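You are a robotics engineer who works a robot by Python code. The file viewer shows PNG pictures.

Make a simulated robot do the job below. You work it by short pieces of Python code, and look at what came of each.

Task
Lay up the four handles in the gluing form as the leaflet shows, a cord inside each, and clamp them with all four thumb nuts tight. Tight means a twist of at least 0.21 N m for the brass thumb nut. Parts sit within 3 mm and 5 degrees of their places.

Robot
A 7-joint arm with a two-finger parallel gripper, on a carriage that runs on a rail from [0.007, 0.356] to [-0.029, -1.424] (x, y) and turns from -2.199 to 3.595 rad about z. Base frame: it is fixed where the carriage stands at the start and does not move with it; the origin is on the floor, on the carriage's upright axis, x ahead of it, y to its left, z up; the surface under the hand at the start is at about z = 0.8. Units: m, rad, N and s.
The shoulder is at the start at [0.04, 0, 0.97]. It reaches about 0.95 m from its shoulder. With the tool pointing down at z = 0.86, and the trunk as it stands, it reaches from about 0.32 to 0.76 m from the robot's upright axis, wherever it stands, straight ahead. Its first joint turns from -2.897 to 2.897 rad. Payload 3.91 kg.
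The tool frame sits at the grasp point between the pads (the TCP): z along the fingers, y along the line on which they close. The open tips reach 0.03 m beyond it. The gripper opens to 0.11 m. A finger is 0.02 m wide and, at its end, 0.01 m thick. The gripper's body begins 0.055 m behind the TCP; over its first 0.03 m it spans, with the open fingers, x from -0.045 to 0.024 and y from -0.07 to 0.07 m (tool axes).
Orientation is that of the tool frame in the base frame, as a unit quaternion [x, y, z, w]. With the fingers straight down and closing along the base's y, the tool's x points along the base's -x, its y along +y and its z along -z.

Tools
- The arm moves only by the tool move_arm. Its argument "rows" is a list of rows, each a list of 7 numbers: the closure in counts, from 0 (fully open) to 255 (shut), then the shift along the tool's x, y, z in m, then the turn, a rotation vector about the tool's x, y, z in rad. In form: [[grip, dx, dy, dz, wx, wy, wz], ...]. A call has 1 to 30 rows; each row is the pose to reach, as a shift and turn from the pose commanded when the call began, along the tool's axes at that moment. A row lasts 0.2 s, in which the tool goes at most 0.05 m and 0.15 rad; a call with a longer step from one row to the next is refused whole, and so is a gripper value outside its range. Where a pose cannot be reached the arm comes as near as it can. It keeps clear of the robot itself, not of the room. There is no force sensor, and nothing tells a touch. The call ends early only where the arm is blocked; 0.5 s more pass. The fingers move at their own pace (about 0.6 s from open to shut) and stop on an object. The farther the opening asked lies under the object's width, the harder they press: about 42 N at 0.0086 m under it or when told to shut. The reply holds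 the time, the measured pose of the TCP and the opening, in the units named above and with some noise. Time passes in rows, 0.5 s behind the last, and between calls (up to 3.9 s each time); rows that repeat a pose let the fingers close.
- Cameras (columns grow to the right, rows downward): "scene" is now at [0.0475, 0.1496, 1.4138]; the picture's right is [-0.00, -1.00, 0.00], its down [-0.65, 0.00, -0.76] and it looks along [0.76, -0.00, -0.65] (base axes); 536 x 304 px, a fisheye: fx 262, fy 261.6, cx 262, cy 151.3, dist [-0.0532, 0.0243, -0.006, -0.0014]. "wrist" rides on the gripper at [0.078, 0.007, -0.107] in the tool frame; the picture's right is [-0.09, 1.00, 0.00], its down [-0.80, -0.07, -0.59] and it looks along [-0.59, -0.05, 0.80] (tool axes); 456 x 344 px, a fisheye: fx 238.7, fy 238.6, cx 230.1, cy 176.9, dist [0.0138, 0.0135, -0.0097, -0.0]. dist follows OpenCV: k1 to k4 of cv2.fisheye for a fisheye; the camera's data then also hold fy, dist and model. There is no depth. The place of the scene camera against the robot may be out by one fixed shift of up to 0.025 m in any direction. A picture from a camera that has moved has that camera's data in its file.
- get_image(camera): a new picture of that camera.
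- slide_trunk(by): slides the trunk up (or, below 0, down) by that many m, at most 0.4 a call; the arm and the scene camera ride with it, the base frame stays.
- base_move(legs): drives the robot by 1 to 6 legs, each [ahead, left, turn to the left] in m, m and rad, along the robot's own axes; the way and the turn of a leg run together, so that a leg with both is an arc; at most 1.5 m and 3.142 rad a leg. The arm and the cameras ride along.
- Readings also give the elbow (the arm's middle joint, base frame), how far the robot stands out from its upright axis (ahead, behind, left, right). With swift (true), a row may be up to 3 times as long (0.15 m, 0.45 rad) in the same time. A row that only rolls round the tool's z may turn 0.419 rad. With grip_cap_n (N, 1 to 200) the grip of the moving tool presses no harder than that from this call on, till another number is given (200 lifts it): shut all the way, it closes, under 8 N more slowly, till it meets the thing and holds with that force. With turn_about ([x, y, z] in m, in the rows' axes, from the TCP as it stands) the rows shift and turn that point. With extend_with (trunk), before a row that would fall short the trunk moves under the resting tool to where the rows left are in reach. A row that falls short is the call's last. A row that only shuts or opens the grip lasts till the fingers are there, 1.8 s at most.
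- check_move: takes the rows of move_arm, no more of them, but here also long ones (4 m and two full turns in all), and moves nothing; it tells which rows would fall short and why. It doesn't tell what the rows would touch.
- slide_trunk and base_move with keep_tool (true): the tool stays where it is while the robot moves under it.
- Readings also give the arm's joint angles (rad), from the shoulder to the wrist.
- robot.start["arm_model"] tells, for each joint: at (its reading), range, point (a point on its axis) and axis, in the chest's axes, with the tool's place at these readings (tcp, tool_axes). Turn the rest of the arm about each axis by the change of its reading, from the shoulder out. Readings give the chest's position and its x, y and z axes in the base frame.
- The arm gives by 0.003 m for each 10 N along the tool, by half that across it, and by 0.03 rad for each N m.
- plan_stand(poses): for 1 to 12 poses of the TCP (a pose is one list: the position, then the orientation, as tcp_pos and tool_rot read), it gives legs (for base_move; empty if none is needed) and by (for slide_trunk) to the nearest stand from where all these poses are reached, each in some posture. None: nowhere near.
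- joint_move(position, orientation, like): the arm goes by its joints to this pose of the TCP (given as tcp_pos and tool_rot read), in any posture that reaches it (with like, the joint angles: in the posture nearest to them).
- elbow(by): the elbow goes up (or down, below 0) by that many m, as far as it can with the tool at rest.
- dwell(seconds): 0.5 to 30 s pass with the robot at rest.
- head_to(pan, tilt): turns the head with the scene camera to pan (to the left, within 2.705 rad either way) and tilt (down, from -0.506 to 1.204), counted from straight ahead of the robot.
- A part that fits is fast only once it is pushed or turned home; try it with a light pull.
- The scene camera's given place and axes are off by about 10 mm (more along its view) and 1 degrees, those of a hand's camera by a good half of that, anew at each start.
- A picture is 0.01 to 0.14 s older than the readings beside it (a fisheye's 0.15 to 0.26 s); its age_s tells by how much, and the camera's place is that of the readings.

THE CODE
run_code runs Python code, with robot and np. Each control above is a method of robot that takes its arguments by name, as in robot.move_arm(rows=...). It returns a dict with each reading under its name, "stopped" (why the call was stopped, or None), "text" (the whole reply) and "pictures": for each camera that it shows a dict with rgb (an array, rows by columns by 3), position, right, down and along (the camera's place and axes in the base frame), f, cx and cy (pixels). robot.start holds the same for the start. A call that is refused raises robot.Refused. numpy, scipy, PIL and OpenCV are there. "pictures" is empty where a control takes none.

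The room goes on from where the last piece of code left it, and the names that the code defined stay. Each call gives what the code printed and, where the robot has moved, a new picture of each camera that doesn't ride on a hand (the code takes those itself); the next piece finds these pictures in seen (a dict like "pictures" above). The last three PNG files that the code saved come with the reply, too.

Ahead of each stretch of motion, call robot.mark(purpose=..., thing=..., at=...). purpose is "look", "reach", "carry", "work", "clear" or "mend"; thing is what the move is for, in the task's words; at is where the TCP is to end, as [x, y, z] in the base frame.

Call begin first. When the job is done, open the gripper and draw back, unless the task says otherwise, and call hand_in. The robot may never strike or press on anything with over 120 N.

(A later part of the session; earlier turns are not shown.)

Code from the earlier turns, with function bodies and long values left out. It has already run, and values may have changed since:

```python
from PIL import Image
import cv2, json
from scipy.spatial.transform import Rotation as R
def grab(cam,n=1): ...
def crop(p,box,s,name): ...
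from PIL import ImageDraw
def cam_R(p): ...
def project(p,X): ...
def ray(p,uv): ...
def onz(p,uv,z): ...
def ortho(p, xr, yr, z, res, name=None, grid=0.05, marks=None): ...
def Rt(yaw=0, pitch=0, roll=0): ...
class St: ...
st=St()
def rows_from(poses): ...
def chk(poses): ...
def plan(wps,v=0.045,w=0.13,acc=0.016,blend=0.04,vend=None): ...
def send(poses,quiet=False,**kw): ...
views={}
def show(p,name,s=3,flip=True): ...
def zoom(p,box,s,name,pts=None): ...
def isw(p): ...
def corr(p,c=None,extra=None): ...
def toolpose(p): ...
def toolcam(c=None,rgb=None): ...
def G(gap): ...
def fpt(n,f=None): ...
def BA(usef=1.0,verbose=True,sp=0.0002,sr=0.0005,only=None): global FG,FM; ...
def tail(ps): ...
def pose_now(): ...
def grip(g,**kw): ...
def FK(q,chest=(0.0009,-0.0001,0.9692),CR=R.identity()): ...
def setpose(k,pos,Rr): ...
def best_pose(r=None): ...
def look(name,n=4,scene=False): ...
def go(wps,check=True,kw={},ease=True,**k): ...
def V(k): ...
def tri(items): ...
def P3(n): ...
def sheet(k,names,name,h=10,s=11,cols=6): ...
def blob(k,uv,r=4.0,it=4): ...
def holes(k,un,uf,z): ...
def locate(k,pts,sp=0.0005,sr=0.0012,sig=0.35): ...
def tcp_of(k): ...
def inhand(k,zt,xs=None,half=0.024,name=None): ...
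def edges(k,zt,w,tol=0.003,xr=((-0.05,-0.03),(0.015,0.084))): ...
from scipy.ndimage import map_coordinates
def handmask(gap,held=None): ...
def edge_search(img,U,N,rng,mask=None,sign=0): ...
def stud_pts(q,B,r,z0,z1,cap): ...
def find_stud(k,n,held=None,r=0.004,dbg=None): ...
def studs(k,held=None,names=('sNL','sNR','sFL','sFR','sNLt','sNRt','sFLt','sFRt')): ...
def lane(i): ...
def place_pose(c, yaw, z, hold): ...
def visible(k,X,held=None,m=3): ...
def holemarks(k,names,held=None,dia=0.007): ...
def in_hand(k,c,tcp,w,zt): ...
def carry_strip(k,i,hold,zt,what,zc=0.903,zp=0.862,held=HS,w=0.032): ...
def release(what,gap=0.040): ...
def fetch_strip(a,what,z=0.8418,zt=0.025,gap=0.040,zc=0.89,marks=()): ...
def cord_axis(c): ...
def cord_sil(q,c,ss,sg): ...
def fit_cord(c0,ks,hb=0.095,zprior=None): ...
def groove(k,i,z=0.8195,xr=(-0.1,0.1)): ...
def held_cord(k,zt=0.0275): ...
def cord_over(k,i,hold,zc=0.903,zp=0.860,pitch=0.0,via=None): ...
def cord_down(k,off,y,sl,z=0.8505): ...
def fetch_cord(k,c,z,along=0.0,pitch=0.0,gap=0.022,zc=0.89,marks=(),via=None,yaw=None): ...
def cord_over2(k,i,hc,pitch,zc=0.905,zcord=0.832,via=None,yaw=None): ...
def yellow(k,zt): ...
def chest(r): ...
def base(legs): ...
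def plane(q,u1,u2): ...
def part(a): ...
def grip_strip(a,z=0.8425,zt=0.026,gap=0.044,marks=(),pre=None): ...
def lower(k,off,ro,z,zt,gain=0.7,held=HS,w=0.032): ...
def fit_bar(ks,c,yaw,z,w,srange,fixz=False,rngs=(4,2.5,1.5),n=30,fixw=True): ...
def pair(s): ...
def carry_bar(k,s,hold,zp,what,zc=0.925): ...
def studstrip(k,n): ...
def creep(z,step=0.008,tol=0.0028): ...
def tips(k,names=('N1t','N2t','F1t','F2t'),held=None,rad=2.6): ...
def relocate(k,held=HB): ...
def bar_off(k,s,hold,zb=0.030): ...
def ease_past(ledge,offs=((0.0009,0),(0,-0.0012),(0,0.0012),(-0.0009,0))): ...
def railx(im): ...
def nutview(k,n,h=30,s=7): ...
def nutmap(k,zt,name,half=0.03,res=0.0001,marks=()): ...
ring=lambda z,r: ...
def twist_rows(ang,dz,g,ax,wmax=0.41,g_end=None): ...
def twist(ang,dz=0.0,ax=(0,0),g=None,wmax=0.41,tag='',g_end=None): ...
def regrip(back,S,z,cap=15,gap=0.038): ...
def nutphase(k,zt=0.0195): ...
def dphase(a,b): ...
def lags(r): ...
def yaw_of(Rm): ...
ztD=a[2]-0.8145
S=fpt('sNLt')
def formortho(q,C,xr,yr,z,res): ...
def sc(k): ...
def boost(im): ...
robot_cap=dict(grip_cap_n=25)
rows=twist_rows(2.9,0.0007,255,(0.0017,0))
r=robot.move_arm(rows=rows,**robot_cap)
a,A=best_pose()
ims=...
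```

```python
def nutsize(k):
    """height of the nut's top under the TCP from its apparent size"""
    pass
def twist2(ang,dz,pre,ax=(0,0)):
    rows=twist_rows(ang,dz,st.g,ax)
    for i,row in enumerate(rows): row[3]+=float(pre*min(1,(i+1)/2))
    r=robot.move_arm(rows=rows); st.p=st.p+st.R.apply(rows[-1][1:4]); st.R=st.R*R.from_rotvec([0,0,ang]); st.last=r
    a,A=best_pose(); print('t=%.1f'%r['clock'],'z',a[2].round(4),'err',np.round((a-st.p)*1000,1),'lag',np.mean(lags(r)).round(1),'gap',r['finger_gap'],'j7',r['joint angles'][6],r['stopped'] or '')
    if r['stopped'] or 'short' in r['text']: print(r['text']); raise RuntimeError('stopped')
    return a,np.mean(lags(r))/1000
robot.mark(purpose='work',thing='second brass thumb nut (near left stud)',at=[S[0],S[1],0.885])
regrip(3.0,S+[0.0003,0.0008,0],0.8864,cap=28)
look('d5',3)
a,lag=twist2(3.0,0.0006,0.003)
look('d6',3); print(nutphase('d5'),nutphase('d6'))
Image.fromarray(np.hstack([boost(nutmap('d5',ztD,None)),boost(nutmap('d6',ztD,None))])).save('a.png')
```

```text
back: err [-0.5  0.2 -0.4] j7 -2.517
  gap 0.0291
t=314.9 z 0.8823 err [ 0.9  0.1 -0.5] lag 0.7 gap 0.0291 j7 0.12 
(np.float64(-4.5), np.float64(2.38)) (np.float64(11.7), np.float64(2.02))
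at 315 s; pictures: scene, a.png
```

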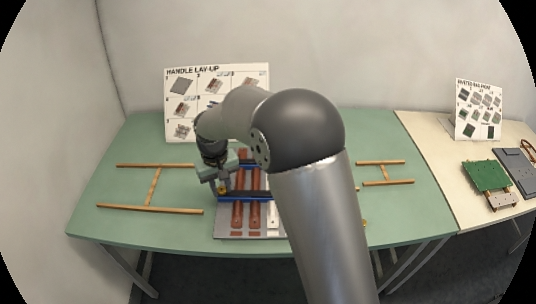

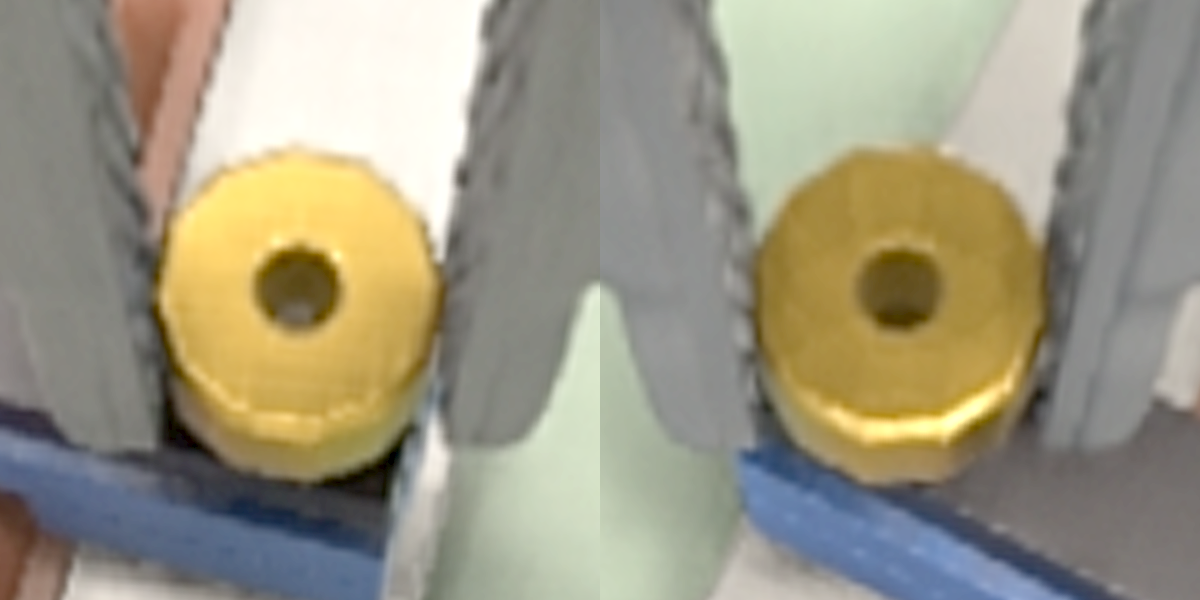

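```python
ph0=nutphase('d6',0.0152); print(ph0)
a,lag=twist(0.26,0.0); print(lags(st.last))
look('d7',3); ph=nutphase('d7',0.0152); print('phase',ph,'slip',round(dphase(ph[0],ph0[0]-8)-8,1),'of -14.9')
Image.fromarray(np.hstack([boost(nutmap('d6',0.0152,None)),boost(nutmap('d7',0.0152,None))])).save('a.png')
```

```text
(np.float64(9.2), np.float64(0.17))
 t=315.7 turn 0.26 z 0.8826 err [ 1.  -0.6 -0.2] lag mrad -5.1 gap 0.0291 j7 0.356 elbow [0.2574, -0.0118, 1.264] 
[np.float64(-4.6), np.float64(-5.8), np.float64(-5.9)]
phase (np.float64(7.3), np.float64(0.11)) slip -1.9 of -14.9
at 316 s; pictures: scene, a.png
```

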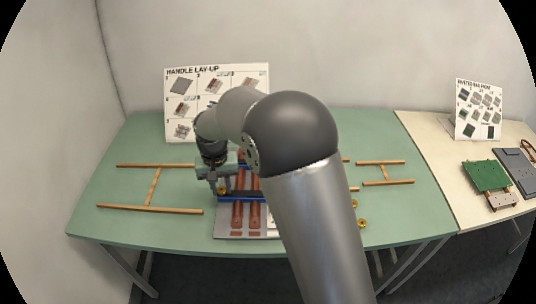

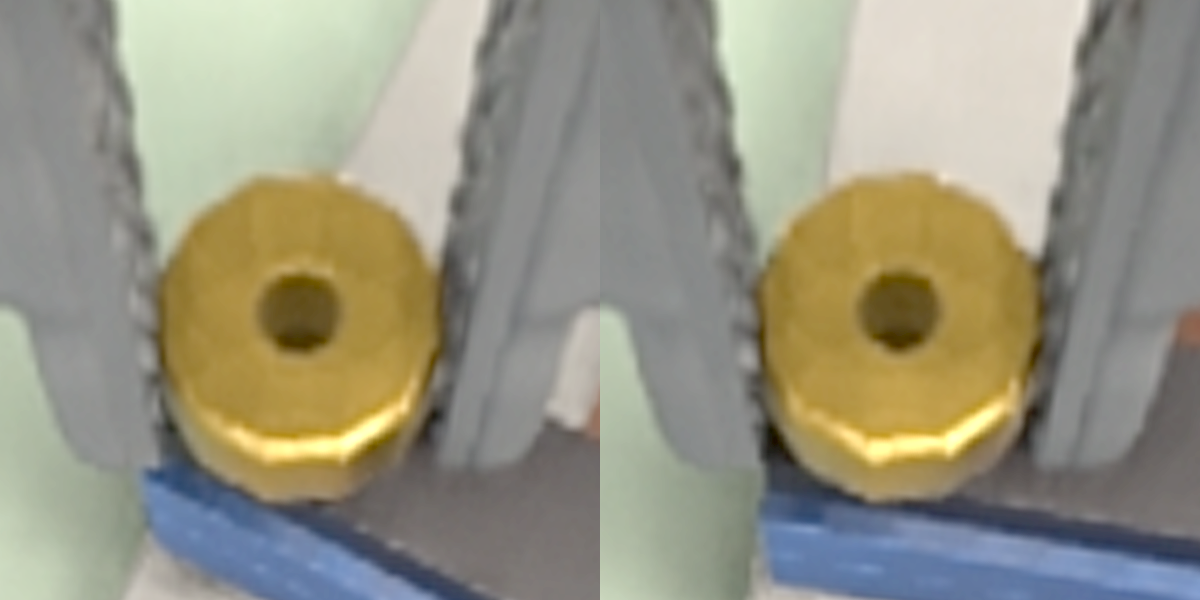

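```python
from scipy.optimize import least_squares
def nutfit(k,z0=0.018):
    """fit a 12-gon to the nut's far outline: centre, height under TCP, phase"""
    im=nutmap(k,z0,None).astype(np.float32); yb=(im[...,0]-im[...,2])/(im.sum(2)/3+15); yb=cv2.GaussianBlur(yb,(0,0),1.5)
    g=cv2.GaussianBlur(im.mean(2),(0,0),3)
    # centre from the mask
    m=(yb>0.5*np.median(yb[200:230,270:330])+0.1).astype(np.uint8); n,lab=cv2.connectedComponents(m); m=lab==lab[215,300]
    rows_=np.where(m[:,270:330].mean(1)>0.5)[0]; cx=300.; cy=rows_[0]+143.
    th=np.radians(np.arange(-100,100.1,2.)); rr=np.arange(115,175.,0.5)
    for it in range(3):
        prof=map_coordinates(yb,[cy-np.cos(th)[:,None]*rr,cx+np.sin(th)[:,None]*rr],order=1)
        lv=0.5*(prof[:,:14].mean(1)+prof[:,-14:].mean(1)); r=rr[0]+0.5*(prof>lv[:,None]).sum(1)
        A=np.c_[np.ones_like(th),np.sin(th),np.cos(th),np.cos(12*th),np.sin(12*th)]
        c=least_squares(lambda c:A@c-r,np.r_[143.,0,0,0,0],loss='soft_l1').x; cx+=c[1]; cy-=c[2]
    return dict(cx=round(cx,1),cy=round(cy,1),r=round(c[0],1),ph=round(np.degrees(np.arctan2(c[4],c[3]))/12,1),amp=round(np.hypot(c[3],c[4]),2))
for k in ['nA1','nAp','nAs','nAt1','nAt2','nAt3','nAt4','nAt5','nAt6','nAt7','a10','a11','a12_1','a13','a14_4','a23','d1','d2','d3','d4b','d5','d6','d7']:
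    try: print(k,'cmd z %.4f'%views[k]['cmd'][0][2],'z %.4f'%toolpose(views[k])[0][2],'yaw %.2f'%yaw_of(views[k]['cmd'][1]),{a:float(b) for a,b in nutfit(k).items()})
    except Exception as e: print(k,e)
```

```text
nA1 cmd z 0.8342 z 0.8340 yaw 1.55 {'cx': 295.5, 'cy': 305.5, 'r': 145.6, 'ph': 7.6, 'amp': 0.93}
nAp cmd z 0.9020 z 0.9008 yaw 3.10 {'cx': 298.2, 'cy': 310.9, 'r': 143.3, 'ph': 4.5, 'amp': 1.24}
nAs cmd z 0.8830 z 0.8865 yaw 3.10 {'cx': 298.2, 'cy': 311.1, 'r': 143.0, 'ph': 4.7, 'amp': 1.28}
nAt1 cmd z 0.8830 z 0.8851 yaw 0.10 {'cx': 299.0, 'cy': 305.9, 'r': 143.5, 'ph': 2.2, 'amp': 1.27}
nAt2 cmd z 0.8825 z 0.8844 yaw -2.80 {'cx': 297.8, 'cy': 303.7, 'r': 145.0, 'ph': 3.2, 'amp': 1.24}
nAt3 cmd z 0.8845 z 0.8847 yaw -3.06 {'cx': 298.0, 'cy': 313.7, 'r': 145.5, 'ph': -12.8, 'amp': 1.84}
nAt4 cmd z 0.8833 z 0.8830 yaw -2.80 {'cx': 297.9, 'cy': 313.0, 'r': 145.9, 'ph': -12.5, 'amp': 1.69}
nAt5 cmd z 0.8832 z 0.8838 yaw -3.06 {'cx': 297.6, 'cy': 309.6, 'r': 143.6, 'ph': 2.0, 'amp': 1.84}
nAt6 cmd z 0.8826 z 0.8829 yaw 0.22 {'cx': 298.8, 'cy': 308.1, 'r': 142.9, 'ph': 0.6, 'amp': 1.71}
nAt7 cmd z 0.8820 z 0.8824 yaw -2.80 {'cx': 297.5, 'cy': 307.0, 'r': 145.2, 'ph': 1.7, 'amp': 2.03}
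a10 cmd z 0.8822 z 0.8818 yaw -3.06 {'cx': 297.8, 'cy': 310.4, 'r': 145.3, 'ph': -14.7, 'amp': 1.76}
a11 cmd z 0.8816 z 0.8813 yaw 0.22 {'cx': 299.1, 'cy': 310.8, 'r': 144.7, 'ph': -13.9, 'amp': 1.85}
a12_1 cmd z 0.8810 z 0.8796 yaw -2.78 {'cx': 298.0, 'cy': 308.2, 'r': 146.3, 'ph': -13.7, 'amp': 1.52}
a13 cmd z 0.8803 z 0.8806 yaw 1.22 {'cx': 297.7, 'cy': 306.8, 'r': 144.2, 'ph': 7.9, 'amp': 1.29}
a14_4 cmd z 0.8795 z 0.8804 yaw -2.72 {'cx': 298.0, 'cy': 305.1, 'r': 146.2, 'ph': -5.0, 'amp': 1.31}
a23 cmd z 0.8797 z 0.8800 yaw -2.71 {'cx': 297.7, 'cy': 302.7, 'r': 145.4, 'ph': -2.1, 'amp': 1.01}
d1 cmd z 0.8342 z 0.8335 yaw 0.20 {'cx': 298.4, 'cy': 333.0, 'r': 146.9, 'ph': -12.6, 'amp': 1.49}
d2 cmd z 0.9030 z 0.9031 yaw -2.98 {'cx': 297.8, 'cy': 330.0, 'r': 144.4, 'ph': -11.8, 'amp': 2.04}
d3 cmd z 0.8830 z 0.8866 yaw -2.98 {'cx': 297.8, 'cy': 327.5, 'r': 145.3, 'ph': -12.2, 'amp': 1.77}
d4b cmd z 0.8823 z 0.8822 yaw 0.40 {'cx': 300.0, 'cy': 318.5, 'r': 147.2, 'ph': 5.7, 'amp': 1.17}
d5 cmd z 0.8864 z 0.8866 yaw -2.88 {'cx': 297.1, 'cy': 304.3, 'r': 145.1, 'ph': -3.2, 'amp': 1.79}
d6 cmd z 0.8828 z 0.8823 yaw 0.40 {'cx': 300.0, 'cy': 304.0, 'r': 147.7, 'ph': 12.6, 'amp': 2.05}
d7 cmd z 0.8828 z 0.8826 yaw 0.14 {'cx': 299.3, 'cy': 302.0, 'r': 147.2, 'ph': 11.6, 'amp': 2.08}
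at 316 s; pictures: none, as the robot has not moved
```

```python
look('d7',12,scene=True)
def bore(k,z_):
    f=nutfit(k,z_); im=nutmap(k,z_,None); c=int(round(f['cy'])); return np.array(Image.fromarray(boost(im[c-70:c+70,230:370])).resize((280,280),Image.BICUBIC))
Image.fromarray(np.hstack([bore('nAt1',0.0195),bore('nAt6',0.0195),bore('d4b',0.016),bore('d6',0.016),bore('d7',0.016)])).save('a.png')
S=fpt('sNLt')
print(tips('d7'))
im=formortho(V('d7'),S,(-0.04,0.03),(-0.26,0.03),0.8475,0.0002); im=(255*(im/255.)**0.55).astype(np.uint8)
im2=formortho(V('d2b'),S,(-0.03,0.04),(-0.26,0.03),0.8475,0.0002); im2=(255*(im2/255.)**0.55).astype(np.uint8)
I=Image.fromarray(im); d=ImageDraw.Draw(I,'RGBA')
for g in range(0,351,50): d.line([(0,g),(1450,g)],fill=(0,255,255,160 if g==200 else 60))
for g in range(0,1451,100): d.line([(g,0),(g,350)],fill=(0,255,255,160 if g in(1300,100) else 40))
I.save('b.png'); show(views['d7'],'c.png',2)
```

```text
{'N1t': (176.02, 8.21), 'N2t': (102.27, 14.15)}
at 316 s; pictures: a.png, b.png, c.png
```

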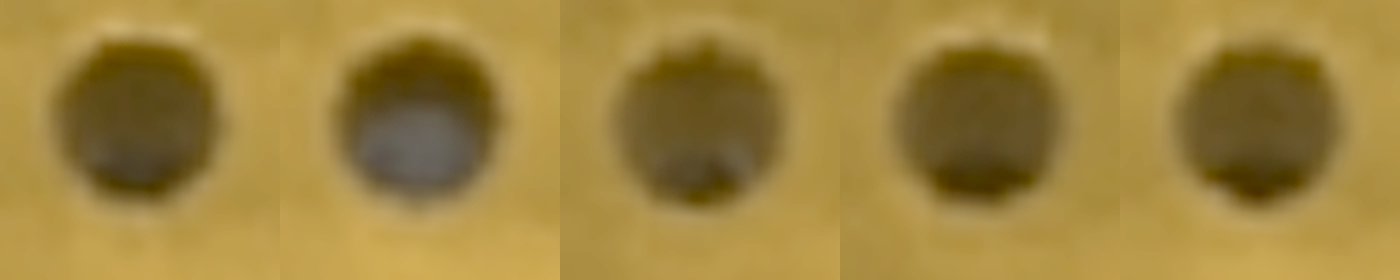

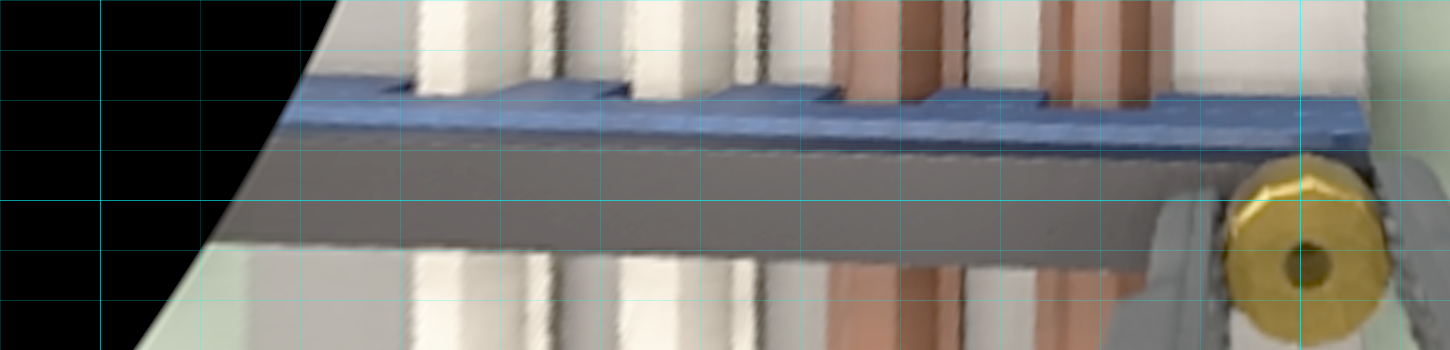

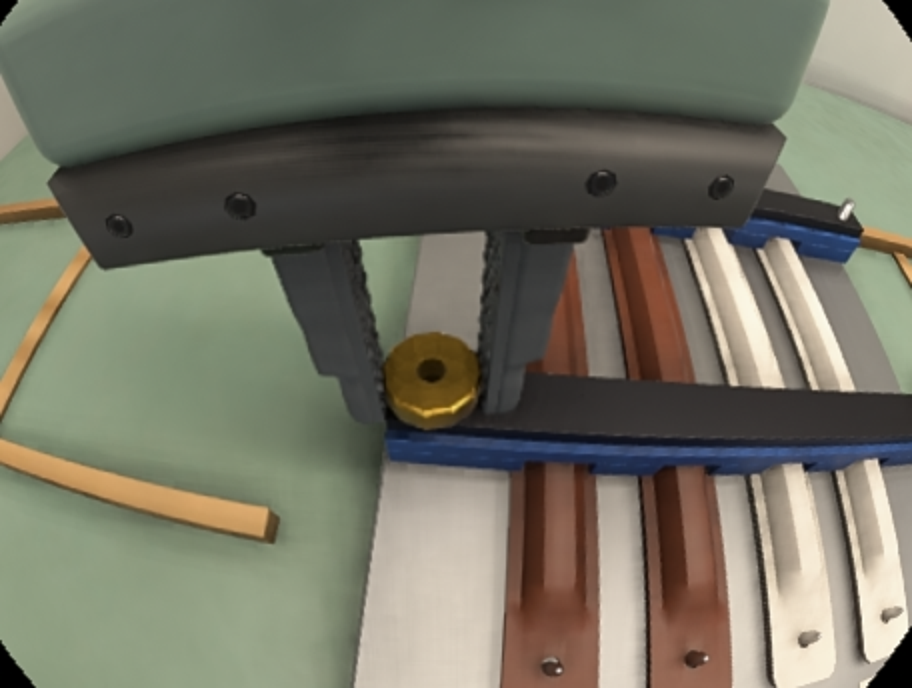

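```python
SA=fpt('sNRt'); SD=fpt('sNLt')
robot.mark(purpose='mend',thing='first brass thumb nut (near right stud), to slacken it so the bar lies level',at=[SA[0],SA[1],0.8805])
grip(G(0.042),quiet=True)
p0=st.p.copy(); y0=yaw_of(st.R); tA=SA[:2]+[0.0003,-0.0005]
wps=[(np.r_[p0[:2],0.912],Rt(y0-0.25,0),G(0.042)),(np.r_[tA,0.910],Rt(-2.55,0),G(0.042)),(np.r_[tA,0.8805],Rt(-2.8,0),G(0.042))]
go(wps,w=0.143,blend=0.018)
print(st.last['joint angles'])
look('m0',4,scene=True); print(nutfit('m0',0.02))
Image.fromarray(nutmap('m0',0.02,None)).save('a.png')
```

```text
t=322.3 n=28 cmd [ 0.5288 -0.1049  0.8805] err mm [ 0.9 -0.2  0.1] mrad [ 3.5  1.  -0.1] gap 0.042
[-0.546, 0.529, -0.661, 1.852, 0.412, 0.901, 2.494]
{'cx': np.float64(297.9), 'cy': np.float64(290.9), 'r': np.float64(143.2), 'ph': np.float64(-6.6), 'amp': np.float64(1.7)}
at 322 s; pictures: scene, a.png
```

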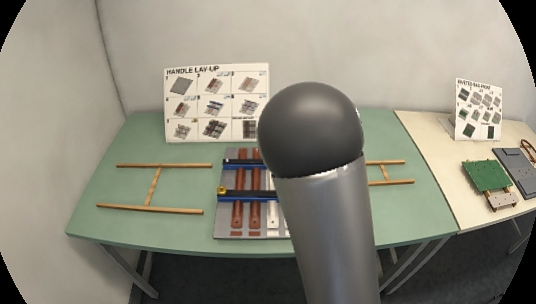

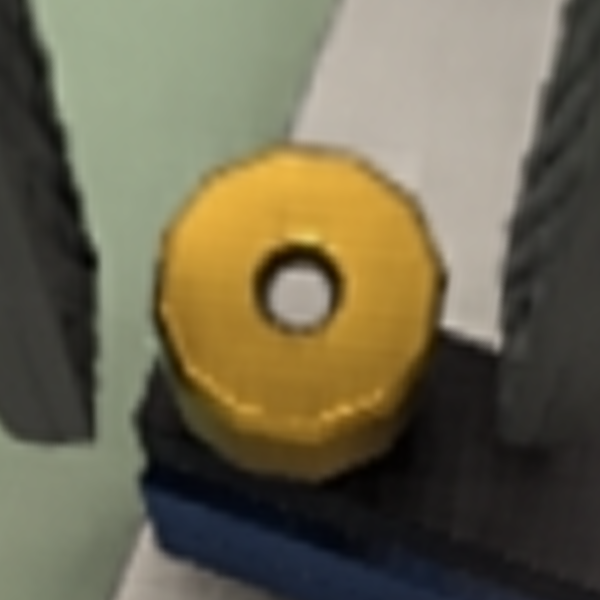

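```python
r=grip(255,quiet=True,grip_cap_n=200); print(r['finger_gap'])
a,lag=twist(-6.05,-0.0012)
look('m1',4,scene=True); print(nutfit('m1',0.02))
Image.fromarray(np.hstack([boost(nutmap('m0',0.02,None)),boost(nutmap('m1',0.02,None))])).save('a.png')
im=formortho(V('m1'),SA,(-0.03,0.04),(-0.03,0.26),0.8475,0.0002); im=(255*(im/255.)**0.55).astype(np.uint8)
I=Image.fromarray(im); d=ImageDraw.Draw(I,'RGBA')
for g in range(0,351,50): d.line([(0,g),(1450,g)],fill=(0,255,255,160 if g==150 else 60))
for g in range(50,1451,100): d.line([(g,0),(g,350)],fill=(0,255,255,160 if g in(1350,150) else 40))
I.save('b.png')
Image.fromarray(np.vstack([sc('m0_s'),sc('m1_s')])).save('c.png')
```

```text
0.0286
 t=326.6 turn -6.05 z 0.8824 err [-0.7 -0.3  0.7] lag mrad -14.5 gap 0.0287 j7 -2.855 elbow [0.2428, -0.2032, 1.2818] 
{'cx': np.float64(297.2), 'cy': np.float64(314.6), 'r': np.float64(143.6), 'ph': np.float64(7.1), 'amp': np.float64(1.63)}
at 327 s; pictures: scene, a.png, b.png, c.png
```

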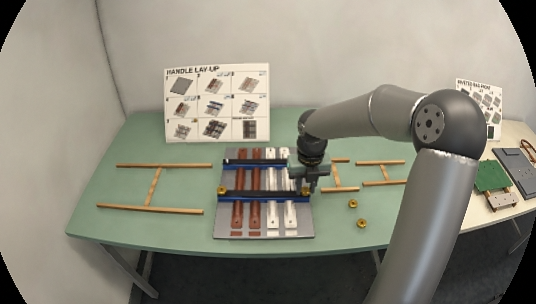

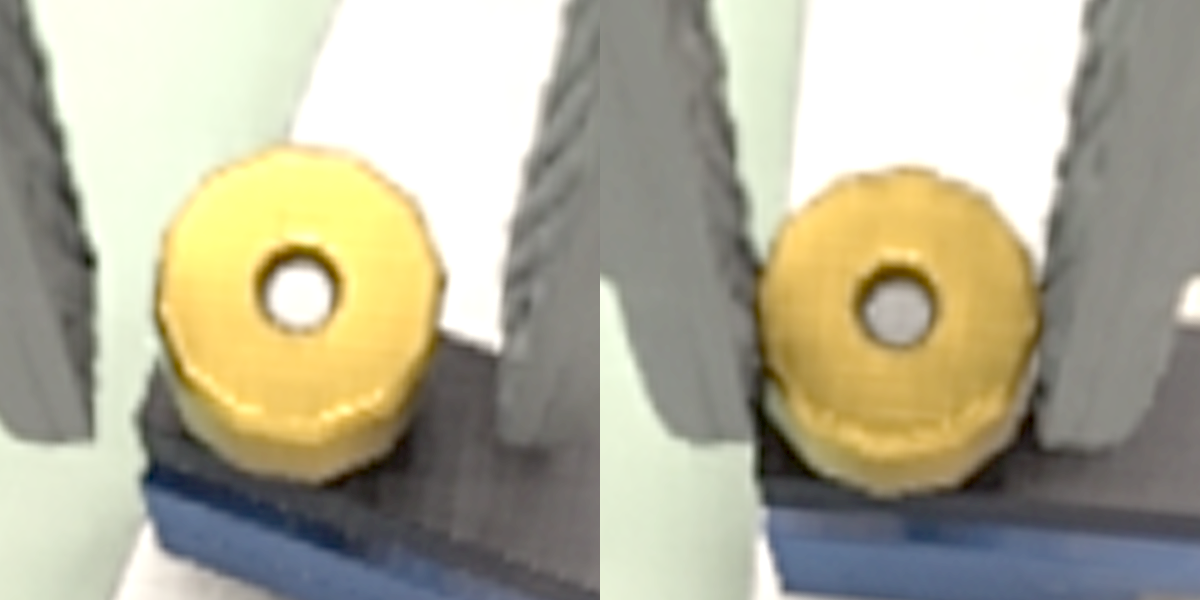

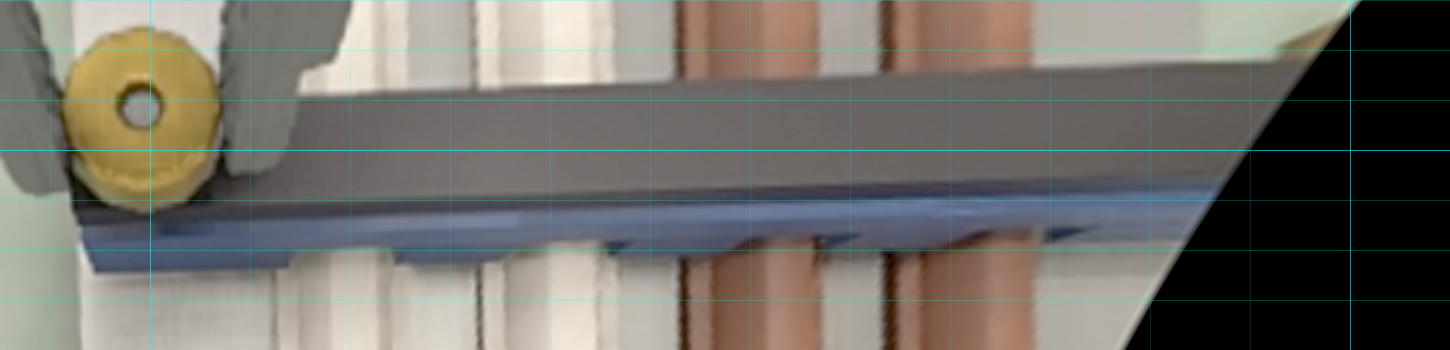

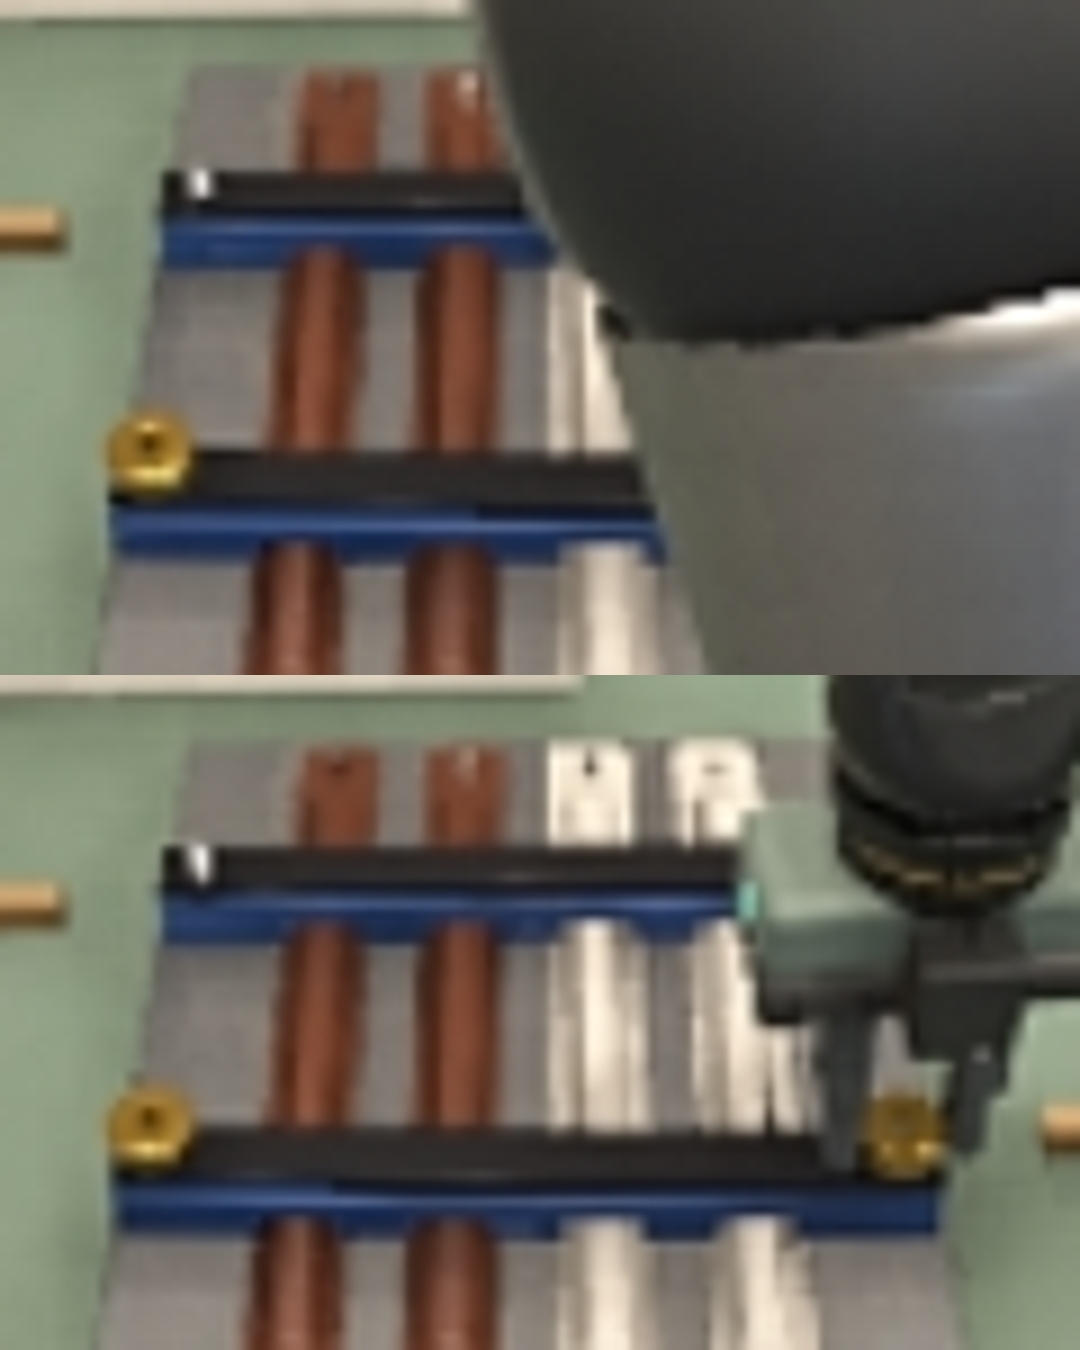

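```python
look('m1',12,scene=True)
def bore(k,z_):
    f=nutfit(k,z_); im=nutmap(k,z_,None); c=int(round(f['cy'])); return np.array(Image.fromarray(im[c-70:c+70,228:368]).resize((280,280),Image.BICUBIC))
Image.fromarray(np.hstack([bore('nAt7',0.0195),bore('a12_1',0.0195),bore('a16',0.0195),bore('m0',0.02),bore('m1',0.02)])).save('a.png')
show(views['m1'],'b.png',2)
print(tips('m1'))
sheet('m1',['N1t','N2t','N3t','N4t','F1t','F2t','F3t','F4t','sFRt','sFLt'],'c.png')
```

```text
{}
at 327 s; pictures: a.png, b.png, c.png
```

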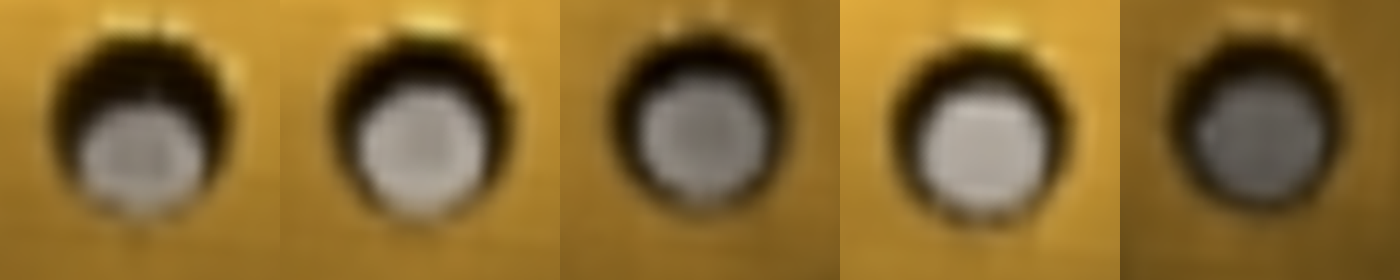

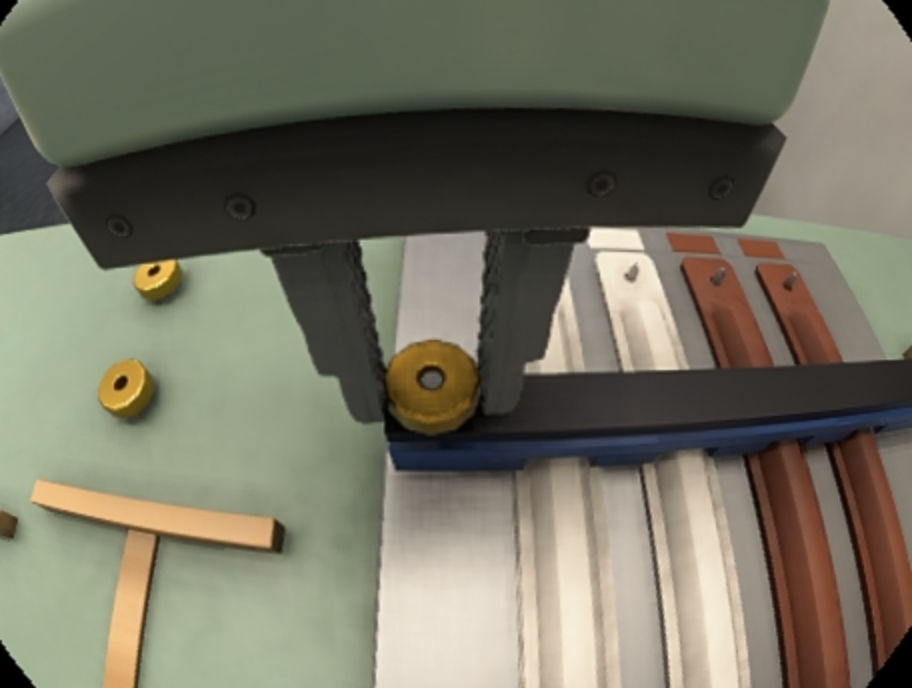

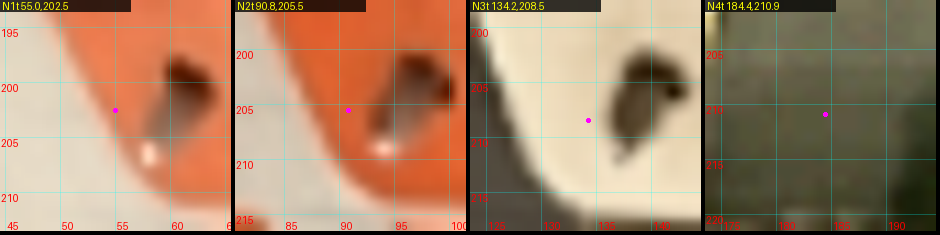

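```python
tp,tr=locate('m1',{'N1t':(58.0,206.5),'N2t':(94.1,209.0),'N3t':(136.8,212.0)},sp=0.0006,sr=0.02)
def barpic(k,name,xs=(-0.03,0.035),C=None,z=0.8475):
    C=0.5*(SA+SD) if C is None else C
    im=formortho(V(k),C,xs,(-0.145,0.145),z,0.0002); im=(255*(im/255.)**0.55).astype(np.uint8)
    I=Image.fromarray(im); d=ImageDraw.Draw(I,'RGBA'); c=int(round(-xs[0]/0.0002))
    for g in(c-55,c,c+55): d.line([(0,g),(1450,g)],fill=(0,255,255,130))
    for g in(125,1325): d.line([(g,0),(g,350)],fill=(0,255,255,160))
    if name: I.save(name)
    return np.array(I)
barpic('m1','a.png'); print(st.last['text'])
```

```text
m1 shift [  0.1  -0.1   0.1   3.6 -11.2 -14.6] res [-0.  -0.1 -0.3  0.2  0.4 -0.1]
clock: 326.6
tcp_pos: [0.5283, -0.1052, 0.8824]
tool_rot: [0.999, 0.047, -0.001, -0.001]
finger_gap: 0.0287
joint angles: [0.494, 0.529, 0.677, 1.855, -0.412, 0.904, -2.855]
elbow: [0.2428, -0.2032, 1.2818]
joints allow a turn about the tool's z of: [6.283, -0.698]
trunk travel left (down, up): [-0.415, 0.175]
robot x, y, heading: [-0.0011, -0.1243, 0.003]
stands out: [0.633, 0.209, 0.692, 1.513]
chest position: [-0.002, -0.1241, 0.9703]
chest axes: [[1.0, 0.0039, 0.0001], [-0.0039, 1.0, 0.0], [-0.0001, 0.0, 1.0]]
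head pan, tilt: [-0.003, 0.71]
at 327 s; pictures: a.png
```

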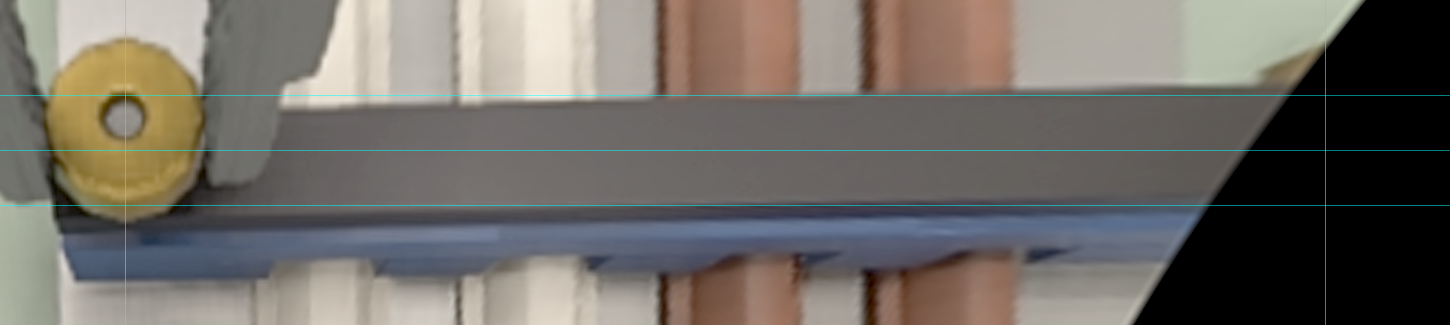

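```python
robot.mark(purpose='mend',thing='first brass thumb nut (near right stud), slacken',at=[SA[0],SA[1],0.8795])
regrip(-5.3,SA+[0.0,0.0004,0],0.8790,cap=200)
look('m2',4); f0=nutfit('m2',0.0185); print(f0,lags(st.last))
def slow(ang,w=0.05,dz=0.0,ramp=2):
    n=int(np.ceil(abs(ang)/w)); rows=[[float(st.g),0.,0.,float(dz*(i+1)/n),0.,0.,float(ang*(i+1)/n)] for i in range(n)]
    r=robot.move_arm(rows=rows); st.p=st.p+st.R.apply(rows[-1][1:4]); st.R=st.R*R.from_rotvec([0,0,ang]); st.last=r
    a,A=best_pose(); print('t=%.1f'%r['clock'],'z',a[2].round(4),'err',np.round((a-st.p)*1000,1),'lag',np.mean(lags(r)).round(1),'gap',r['finger_gap'],'j7',r['joint angles'][6],r['stopped'] or '')
    if r['stopped'] or 'short' in r['text']: print(r['text']); raise RuntimeError('stopped')
    return a,np.mean(lags(r))/1000
a,lag=slow(-0.26,0.065)
look('m3',4); f1=nutfit('m3',0.0185); print(f1,'slip',dphase(f1['ph'],f0['ph']+7)+7,'of 14.9')
Image.fromarray(np.hstack([nutmap('m2',0.0185,None),nutmap('m3',0.0185,None)])).save('a.png')
```

```text
back: err [0.6 0.6 0.4] j7 1.84
  gap 0.0285
{'cx': np.float64(296.7), 'cy': np.float64(283.6), 'r': np.float64(149.2), 'ph': np.float64(6.3), 'amp': np.float64(1.35)} [np.float64(-4.1), np.float64(-3.4), np.float64(-3.2)]
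t=332.1 z 0.8792 err [0.  0.7 0.2] lag -13.9 gap 0.0283 j7 1.623 
{'cx': np.float64(295.4), 'cy': np.float64(284.6), 'r': np.float64(152.1), 'ph': np.float64(-12.5), 'amp': np.float64(1.86)} slip 11.2 of 14.9
at 332 s; pictures: scene, a.png
```

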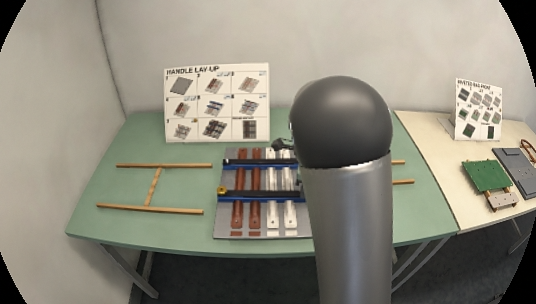

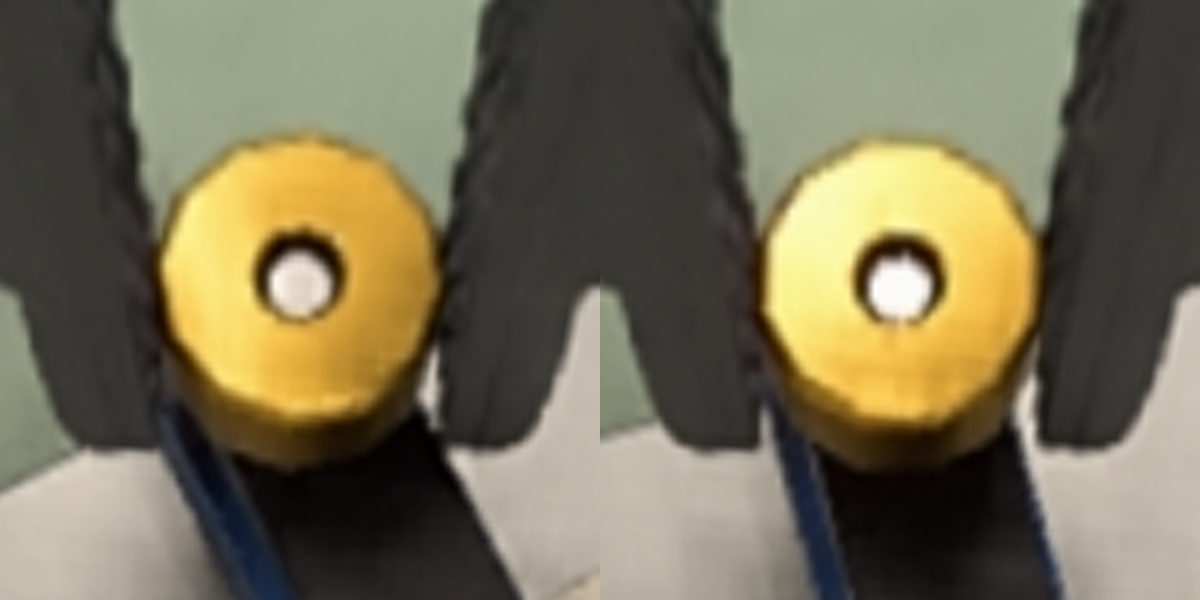

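```python
for i in range(4):
    f0=f1
    a,lag=slow(-0.26,0.065)
    look('m4_%d'%i,4); f1=nutfit('m4_%d'%i,0.0185); sl=dphase(f1['ph'],f0['ph']+7)+7; print({k:float(v) for k,v in f1.items()},'slip',round(sl,1),'of 14.9')
    if sl<3: break
Image.fromarray(np.hstack([nutmap('m3',0.0185,None),nutmap('m4_%d'%i,0.0185,None)])).save('a.png')
```

```text
t=333.2 z 0.8792 err [-0.5  0.6  0.2] lag -18.8 gap 0.0281 j7 1.396 
{'cx': 305.3, 'cy': 292.0, 'r': 151.5, 'ph': 0.5, 'amp': 1.66} slip 13.0 of 14.9
t=334.3 z 0.879 err [-0.2 -1.  -0. ] lag -9.0 gap 0.0289 j7 1.155 
{'cx': 301.1, 'cy': 305.5, 'r': 148.0, 'ph': -14.9, 'amp': 1.93} slip 14.6 of 14.9
t=335.4 z 0.879 err [-0.1 -0.8 -0. ] lag -16.6 gap 0.0285 j7 0.932 
{'cx': 299.3, 'cy': 298.7, 'r': 145.5, 'ph': -1.0, 'amp': 0.8} slip 13.9 of 14.9
t=336.5 z 0.8787 err [-1.2 -0.3 -0.3] lag -17.5 gap 0.0286 j7 0.702 
{'cx': 299.9, 'cy': 293.3, 'r': 146.1, 'ph': 14.7, 'amp': 1.99} slip 15.7 of 14.9
at 336 s; pictures: scene, a.png
```

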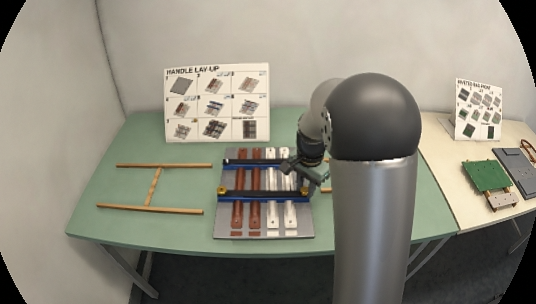

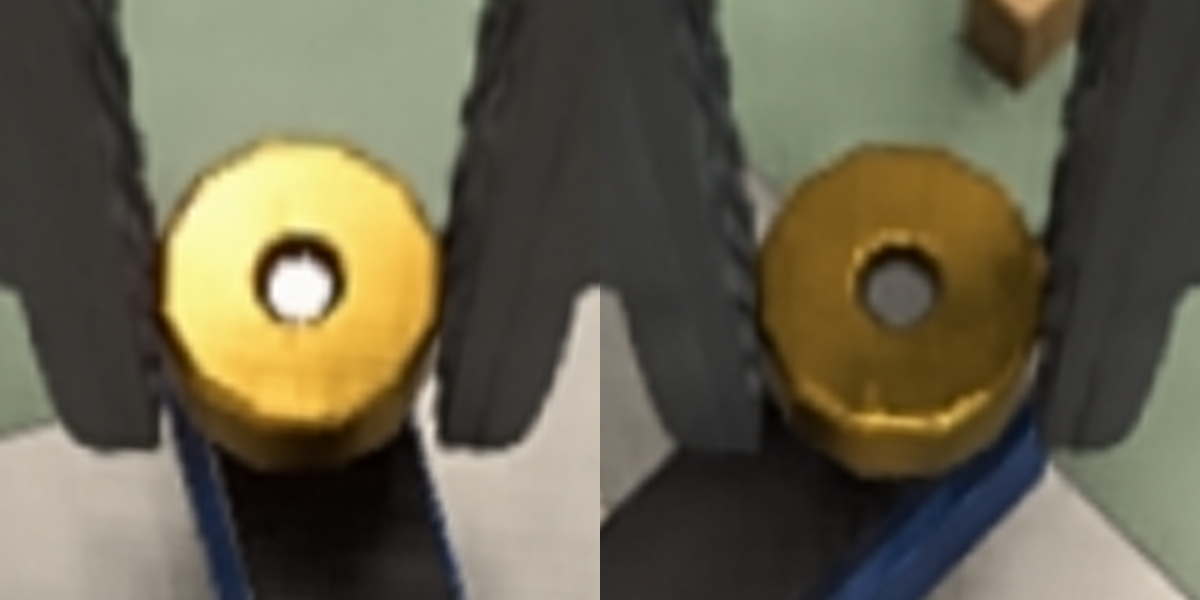

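```python
robot.mark(purpose='mend',thing='second brass thumb nut (near left stud)',at=[SD[0],SD[1],0.886])
grip(G(0.042),quiet=True)
p0=st.p.copy(); y0=yaw_of(st.R); print(y0); tD=SD[:2]+[0.0004,0.0002]; y1=y0+3.1
wps=[(np.r_[p0[:2],0.912],Rt(y0+0.3,0),G(0.042)),(np.r_[tD,0.914],Rt(y1-0.25,0),G(0.042)),(np.r_[tD,0.8860],Rt(y1,0),G(0.042))]
go(wps,w=0.143,blend=0.018)
print(st.last['joint angles'])
look('e0',6,scene=True); print(nutfit('e0',0.0195))
Image.fromarray(boost(nutmap('e0',0.0195,None))).save('a.png'); show(views['e0'],'b.png',2)
```

```text
-0.7500000000000006
t=343.1 n=29 cmd [0.5336 0.136  0.886 ] err mm [ 0.7  0.9 -0.4] mrad [-3.2  2.6  1. ] gap 0.0426
[-0.134, 0.642, 0.496, 1.585, -0.346, 1.007, -1.613]
{'cx': np.float64(289.5), 'cy': np.float64(308.1), 'r': np.float64(142.6), 'ph': np.float64(-13.6), 'amp': np.float64(1.79)}
at 343 s; pictures: scene, a.png, b.png
```

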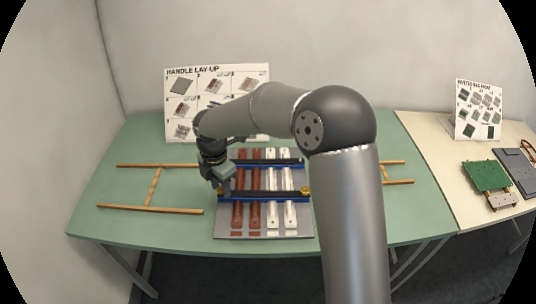

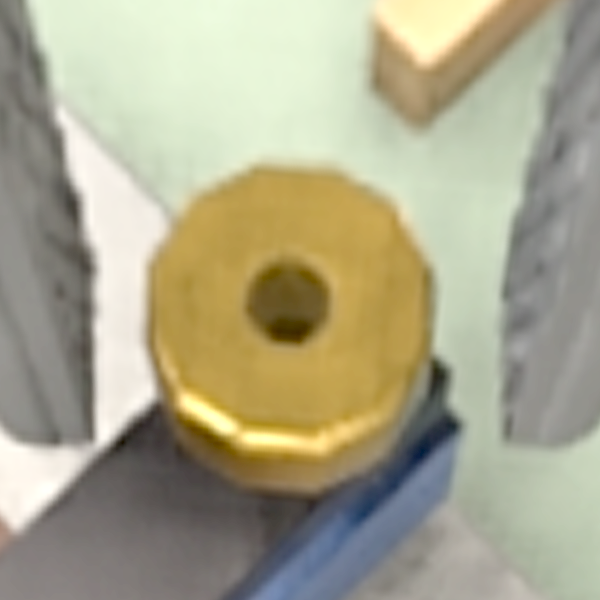

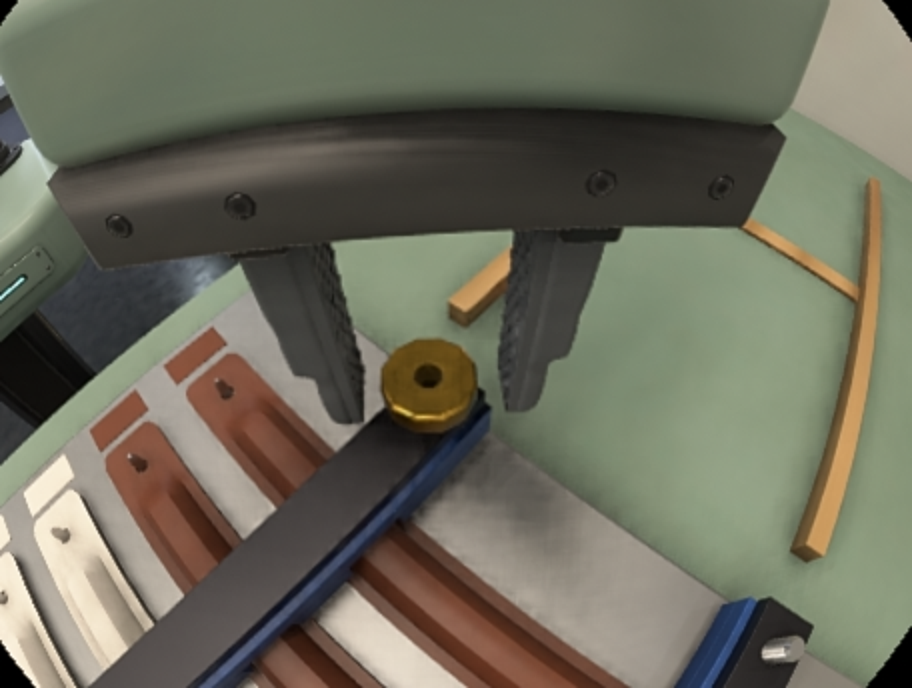

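```python
robot.mark(purpose='work',thing='second brass thumb nut (near left stud), light pull',at=[SD[0],SD[1],0.888])
r=grip(255,quiet=True,grip_cap_n=32); a0,_=best_pose(); print(r['finger_gap'],np.round(a0,4))
look('e1',4); print(nutfit('e1',0.0195))
send([(st.p+[0,0,0.0015],st.R,255),(st.p+[0,0,0.003],st.R,255)],quiet=True); a,_=best_pose(); print(np.round(a,4),np.round((a-st.p)*1000,1))
look('e2',6); print(nutfit('e2',0.0195))
Image.fromarray(np.hstack([boost(nutmap('e1',0.0195,None)),boost(nutmap('e2',0.0195,None))])).save('a.png')
```

```text
0.0284 [0.5326 0.1356 0.8852]
{'cx': np.float64(298.8), 'cy': np.float64(298.0), 'r': np.float64(145.9), 'ph': np.float64(-13.6), 'amp': np.float64(1.86)}
[0.5329 0.1353 0.8852] [-0.7 -0.7 -3.8]
{'cx': np.float64(298.9), 'cy': np.float64(298.1), 'r': np.float64(145.9), 'ph': np.float64(-14.0), 'amp': np.float64(1.65)}
at 345 s; pictures: scene, a.png
```

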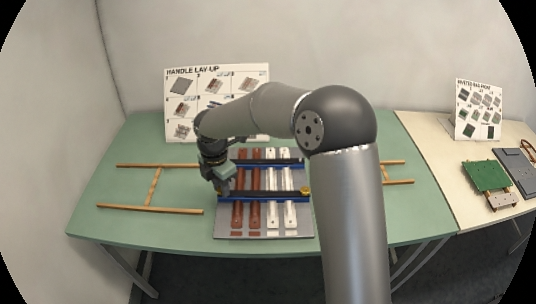

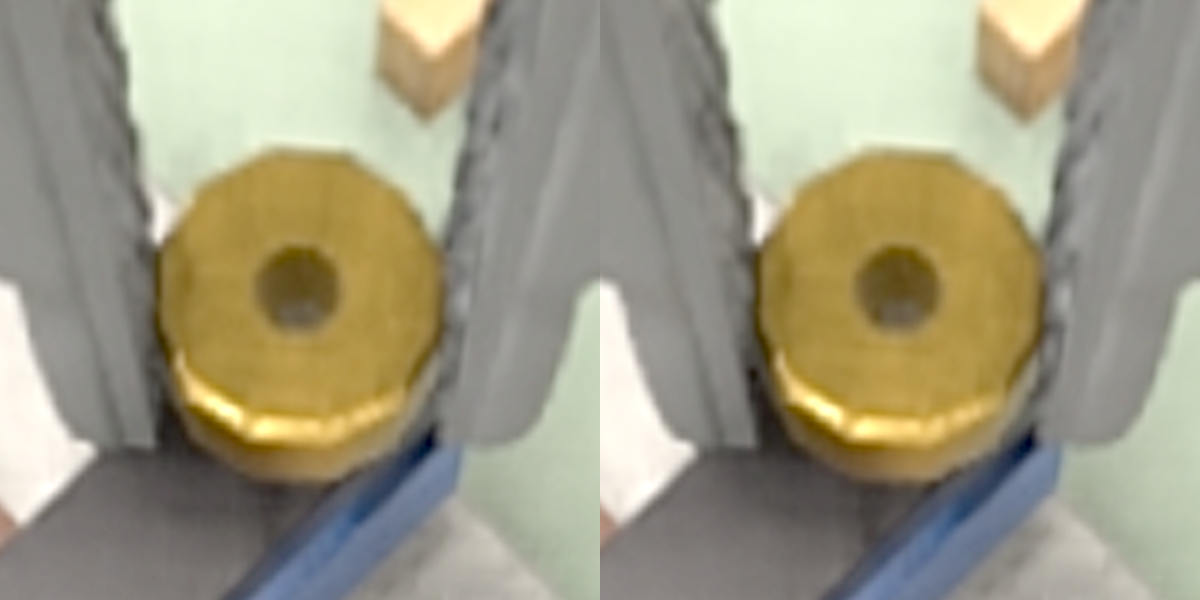

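```python
robot.mark(purpose='work',thing='second brass thumb nut (near left stud)',at=[SD[0],SD[1],0.884])
f1=nutfit('e2',0.0195)
for i in range(2):
    f0=f1
    a,lag=twist2(0.44,0.0001,0.0036 if i==0 else 0.0)
    look('e3_%d'%i,4); f1=nutfit('e3_%d'%i,0.0195); sl=dphase(f1['ph'],f0['ph']-12)-12; print({k:float(v) for k,v in f1.items()},'slip',round(sl,1),'of -25.2')
Image.fromarray(np.hstack([boost(nutmap('e3_0',0.0195,None)),boost(nutmap('e3_1',0.0195,None))])).save('a.png')
```

```text
t=345.4 z 0.8857 err [-0.7 -0.6  0.4] lag 11.1 gap 0.0289 j7 -1.234 
{'cx': 298.5, 'cy': 304.1, 'r': 144.8, 'ph': -3.4, 'amp': 1.19} slip -19.4 of -25.2
t=346.1 z 0.8853 err [-1.  -0.   0.1] lag 5.8 gap 0.0288 j7 -0.841 
{'cx': 298.5, 'cy': 297.3, 'r': 146.1, 'ph': 4.5, 'amp': 1.53} slip -22.1 of -25.2
at 346 s; pictures: scene, a.png
```

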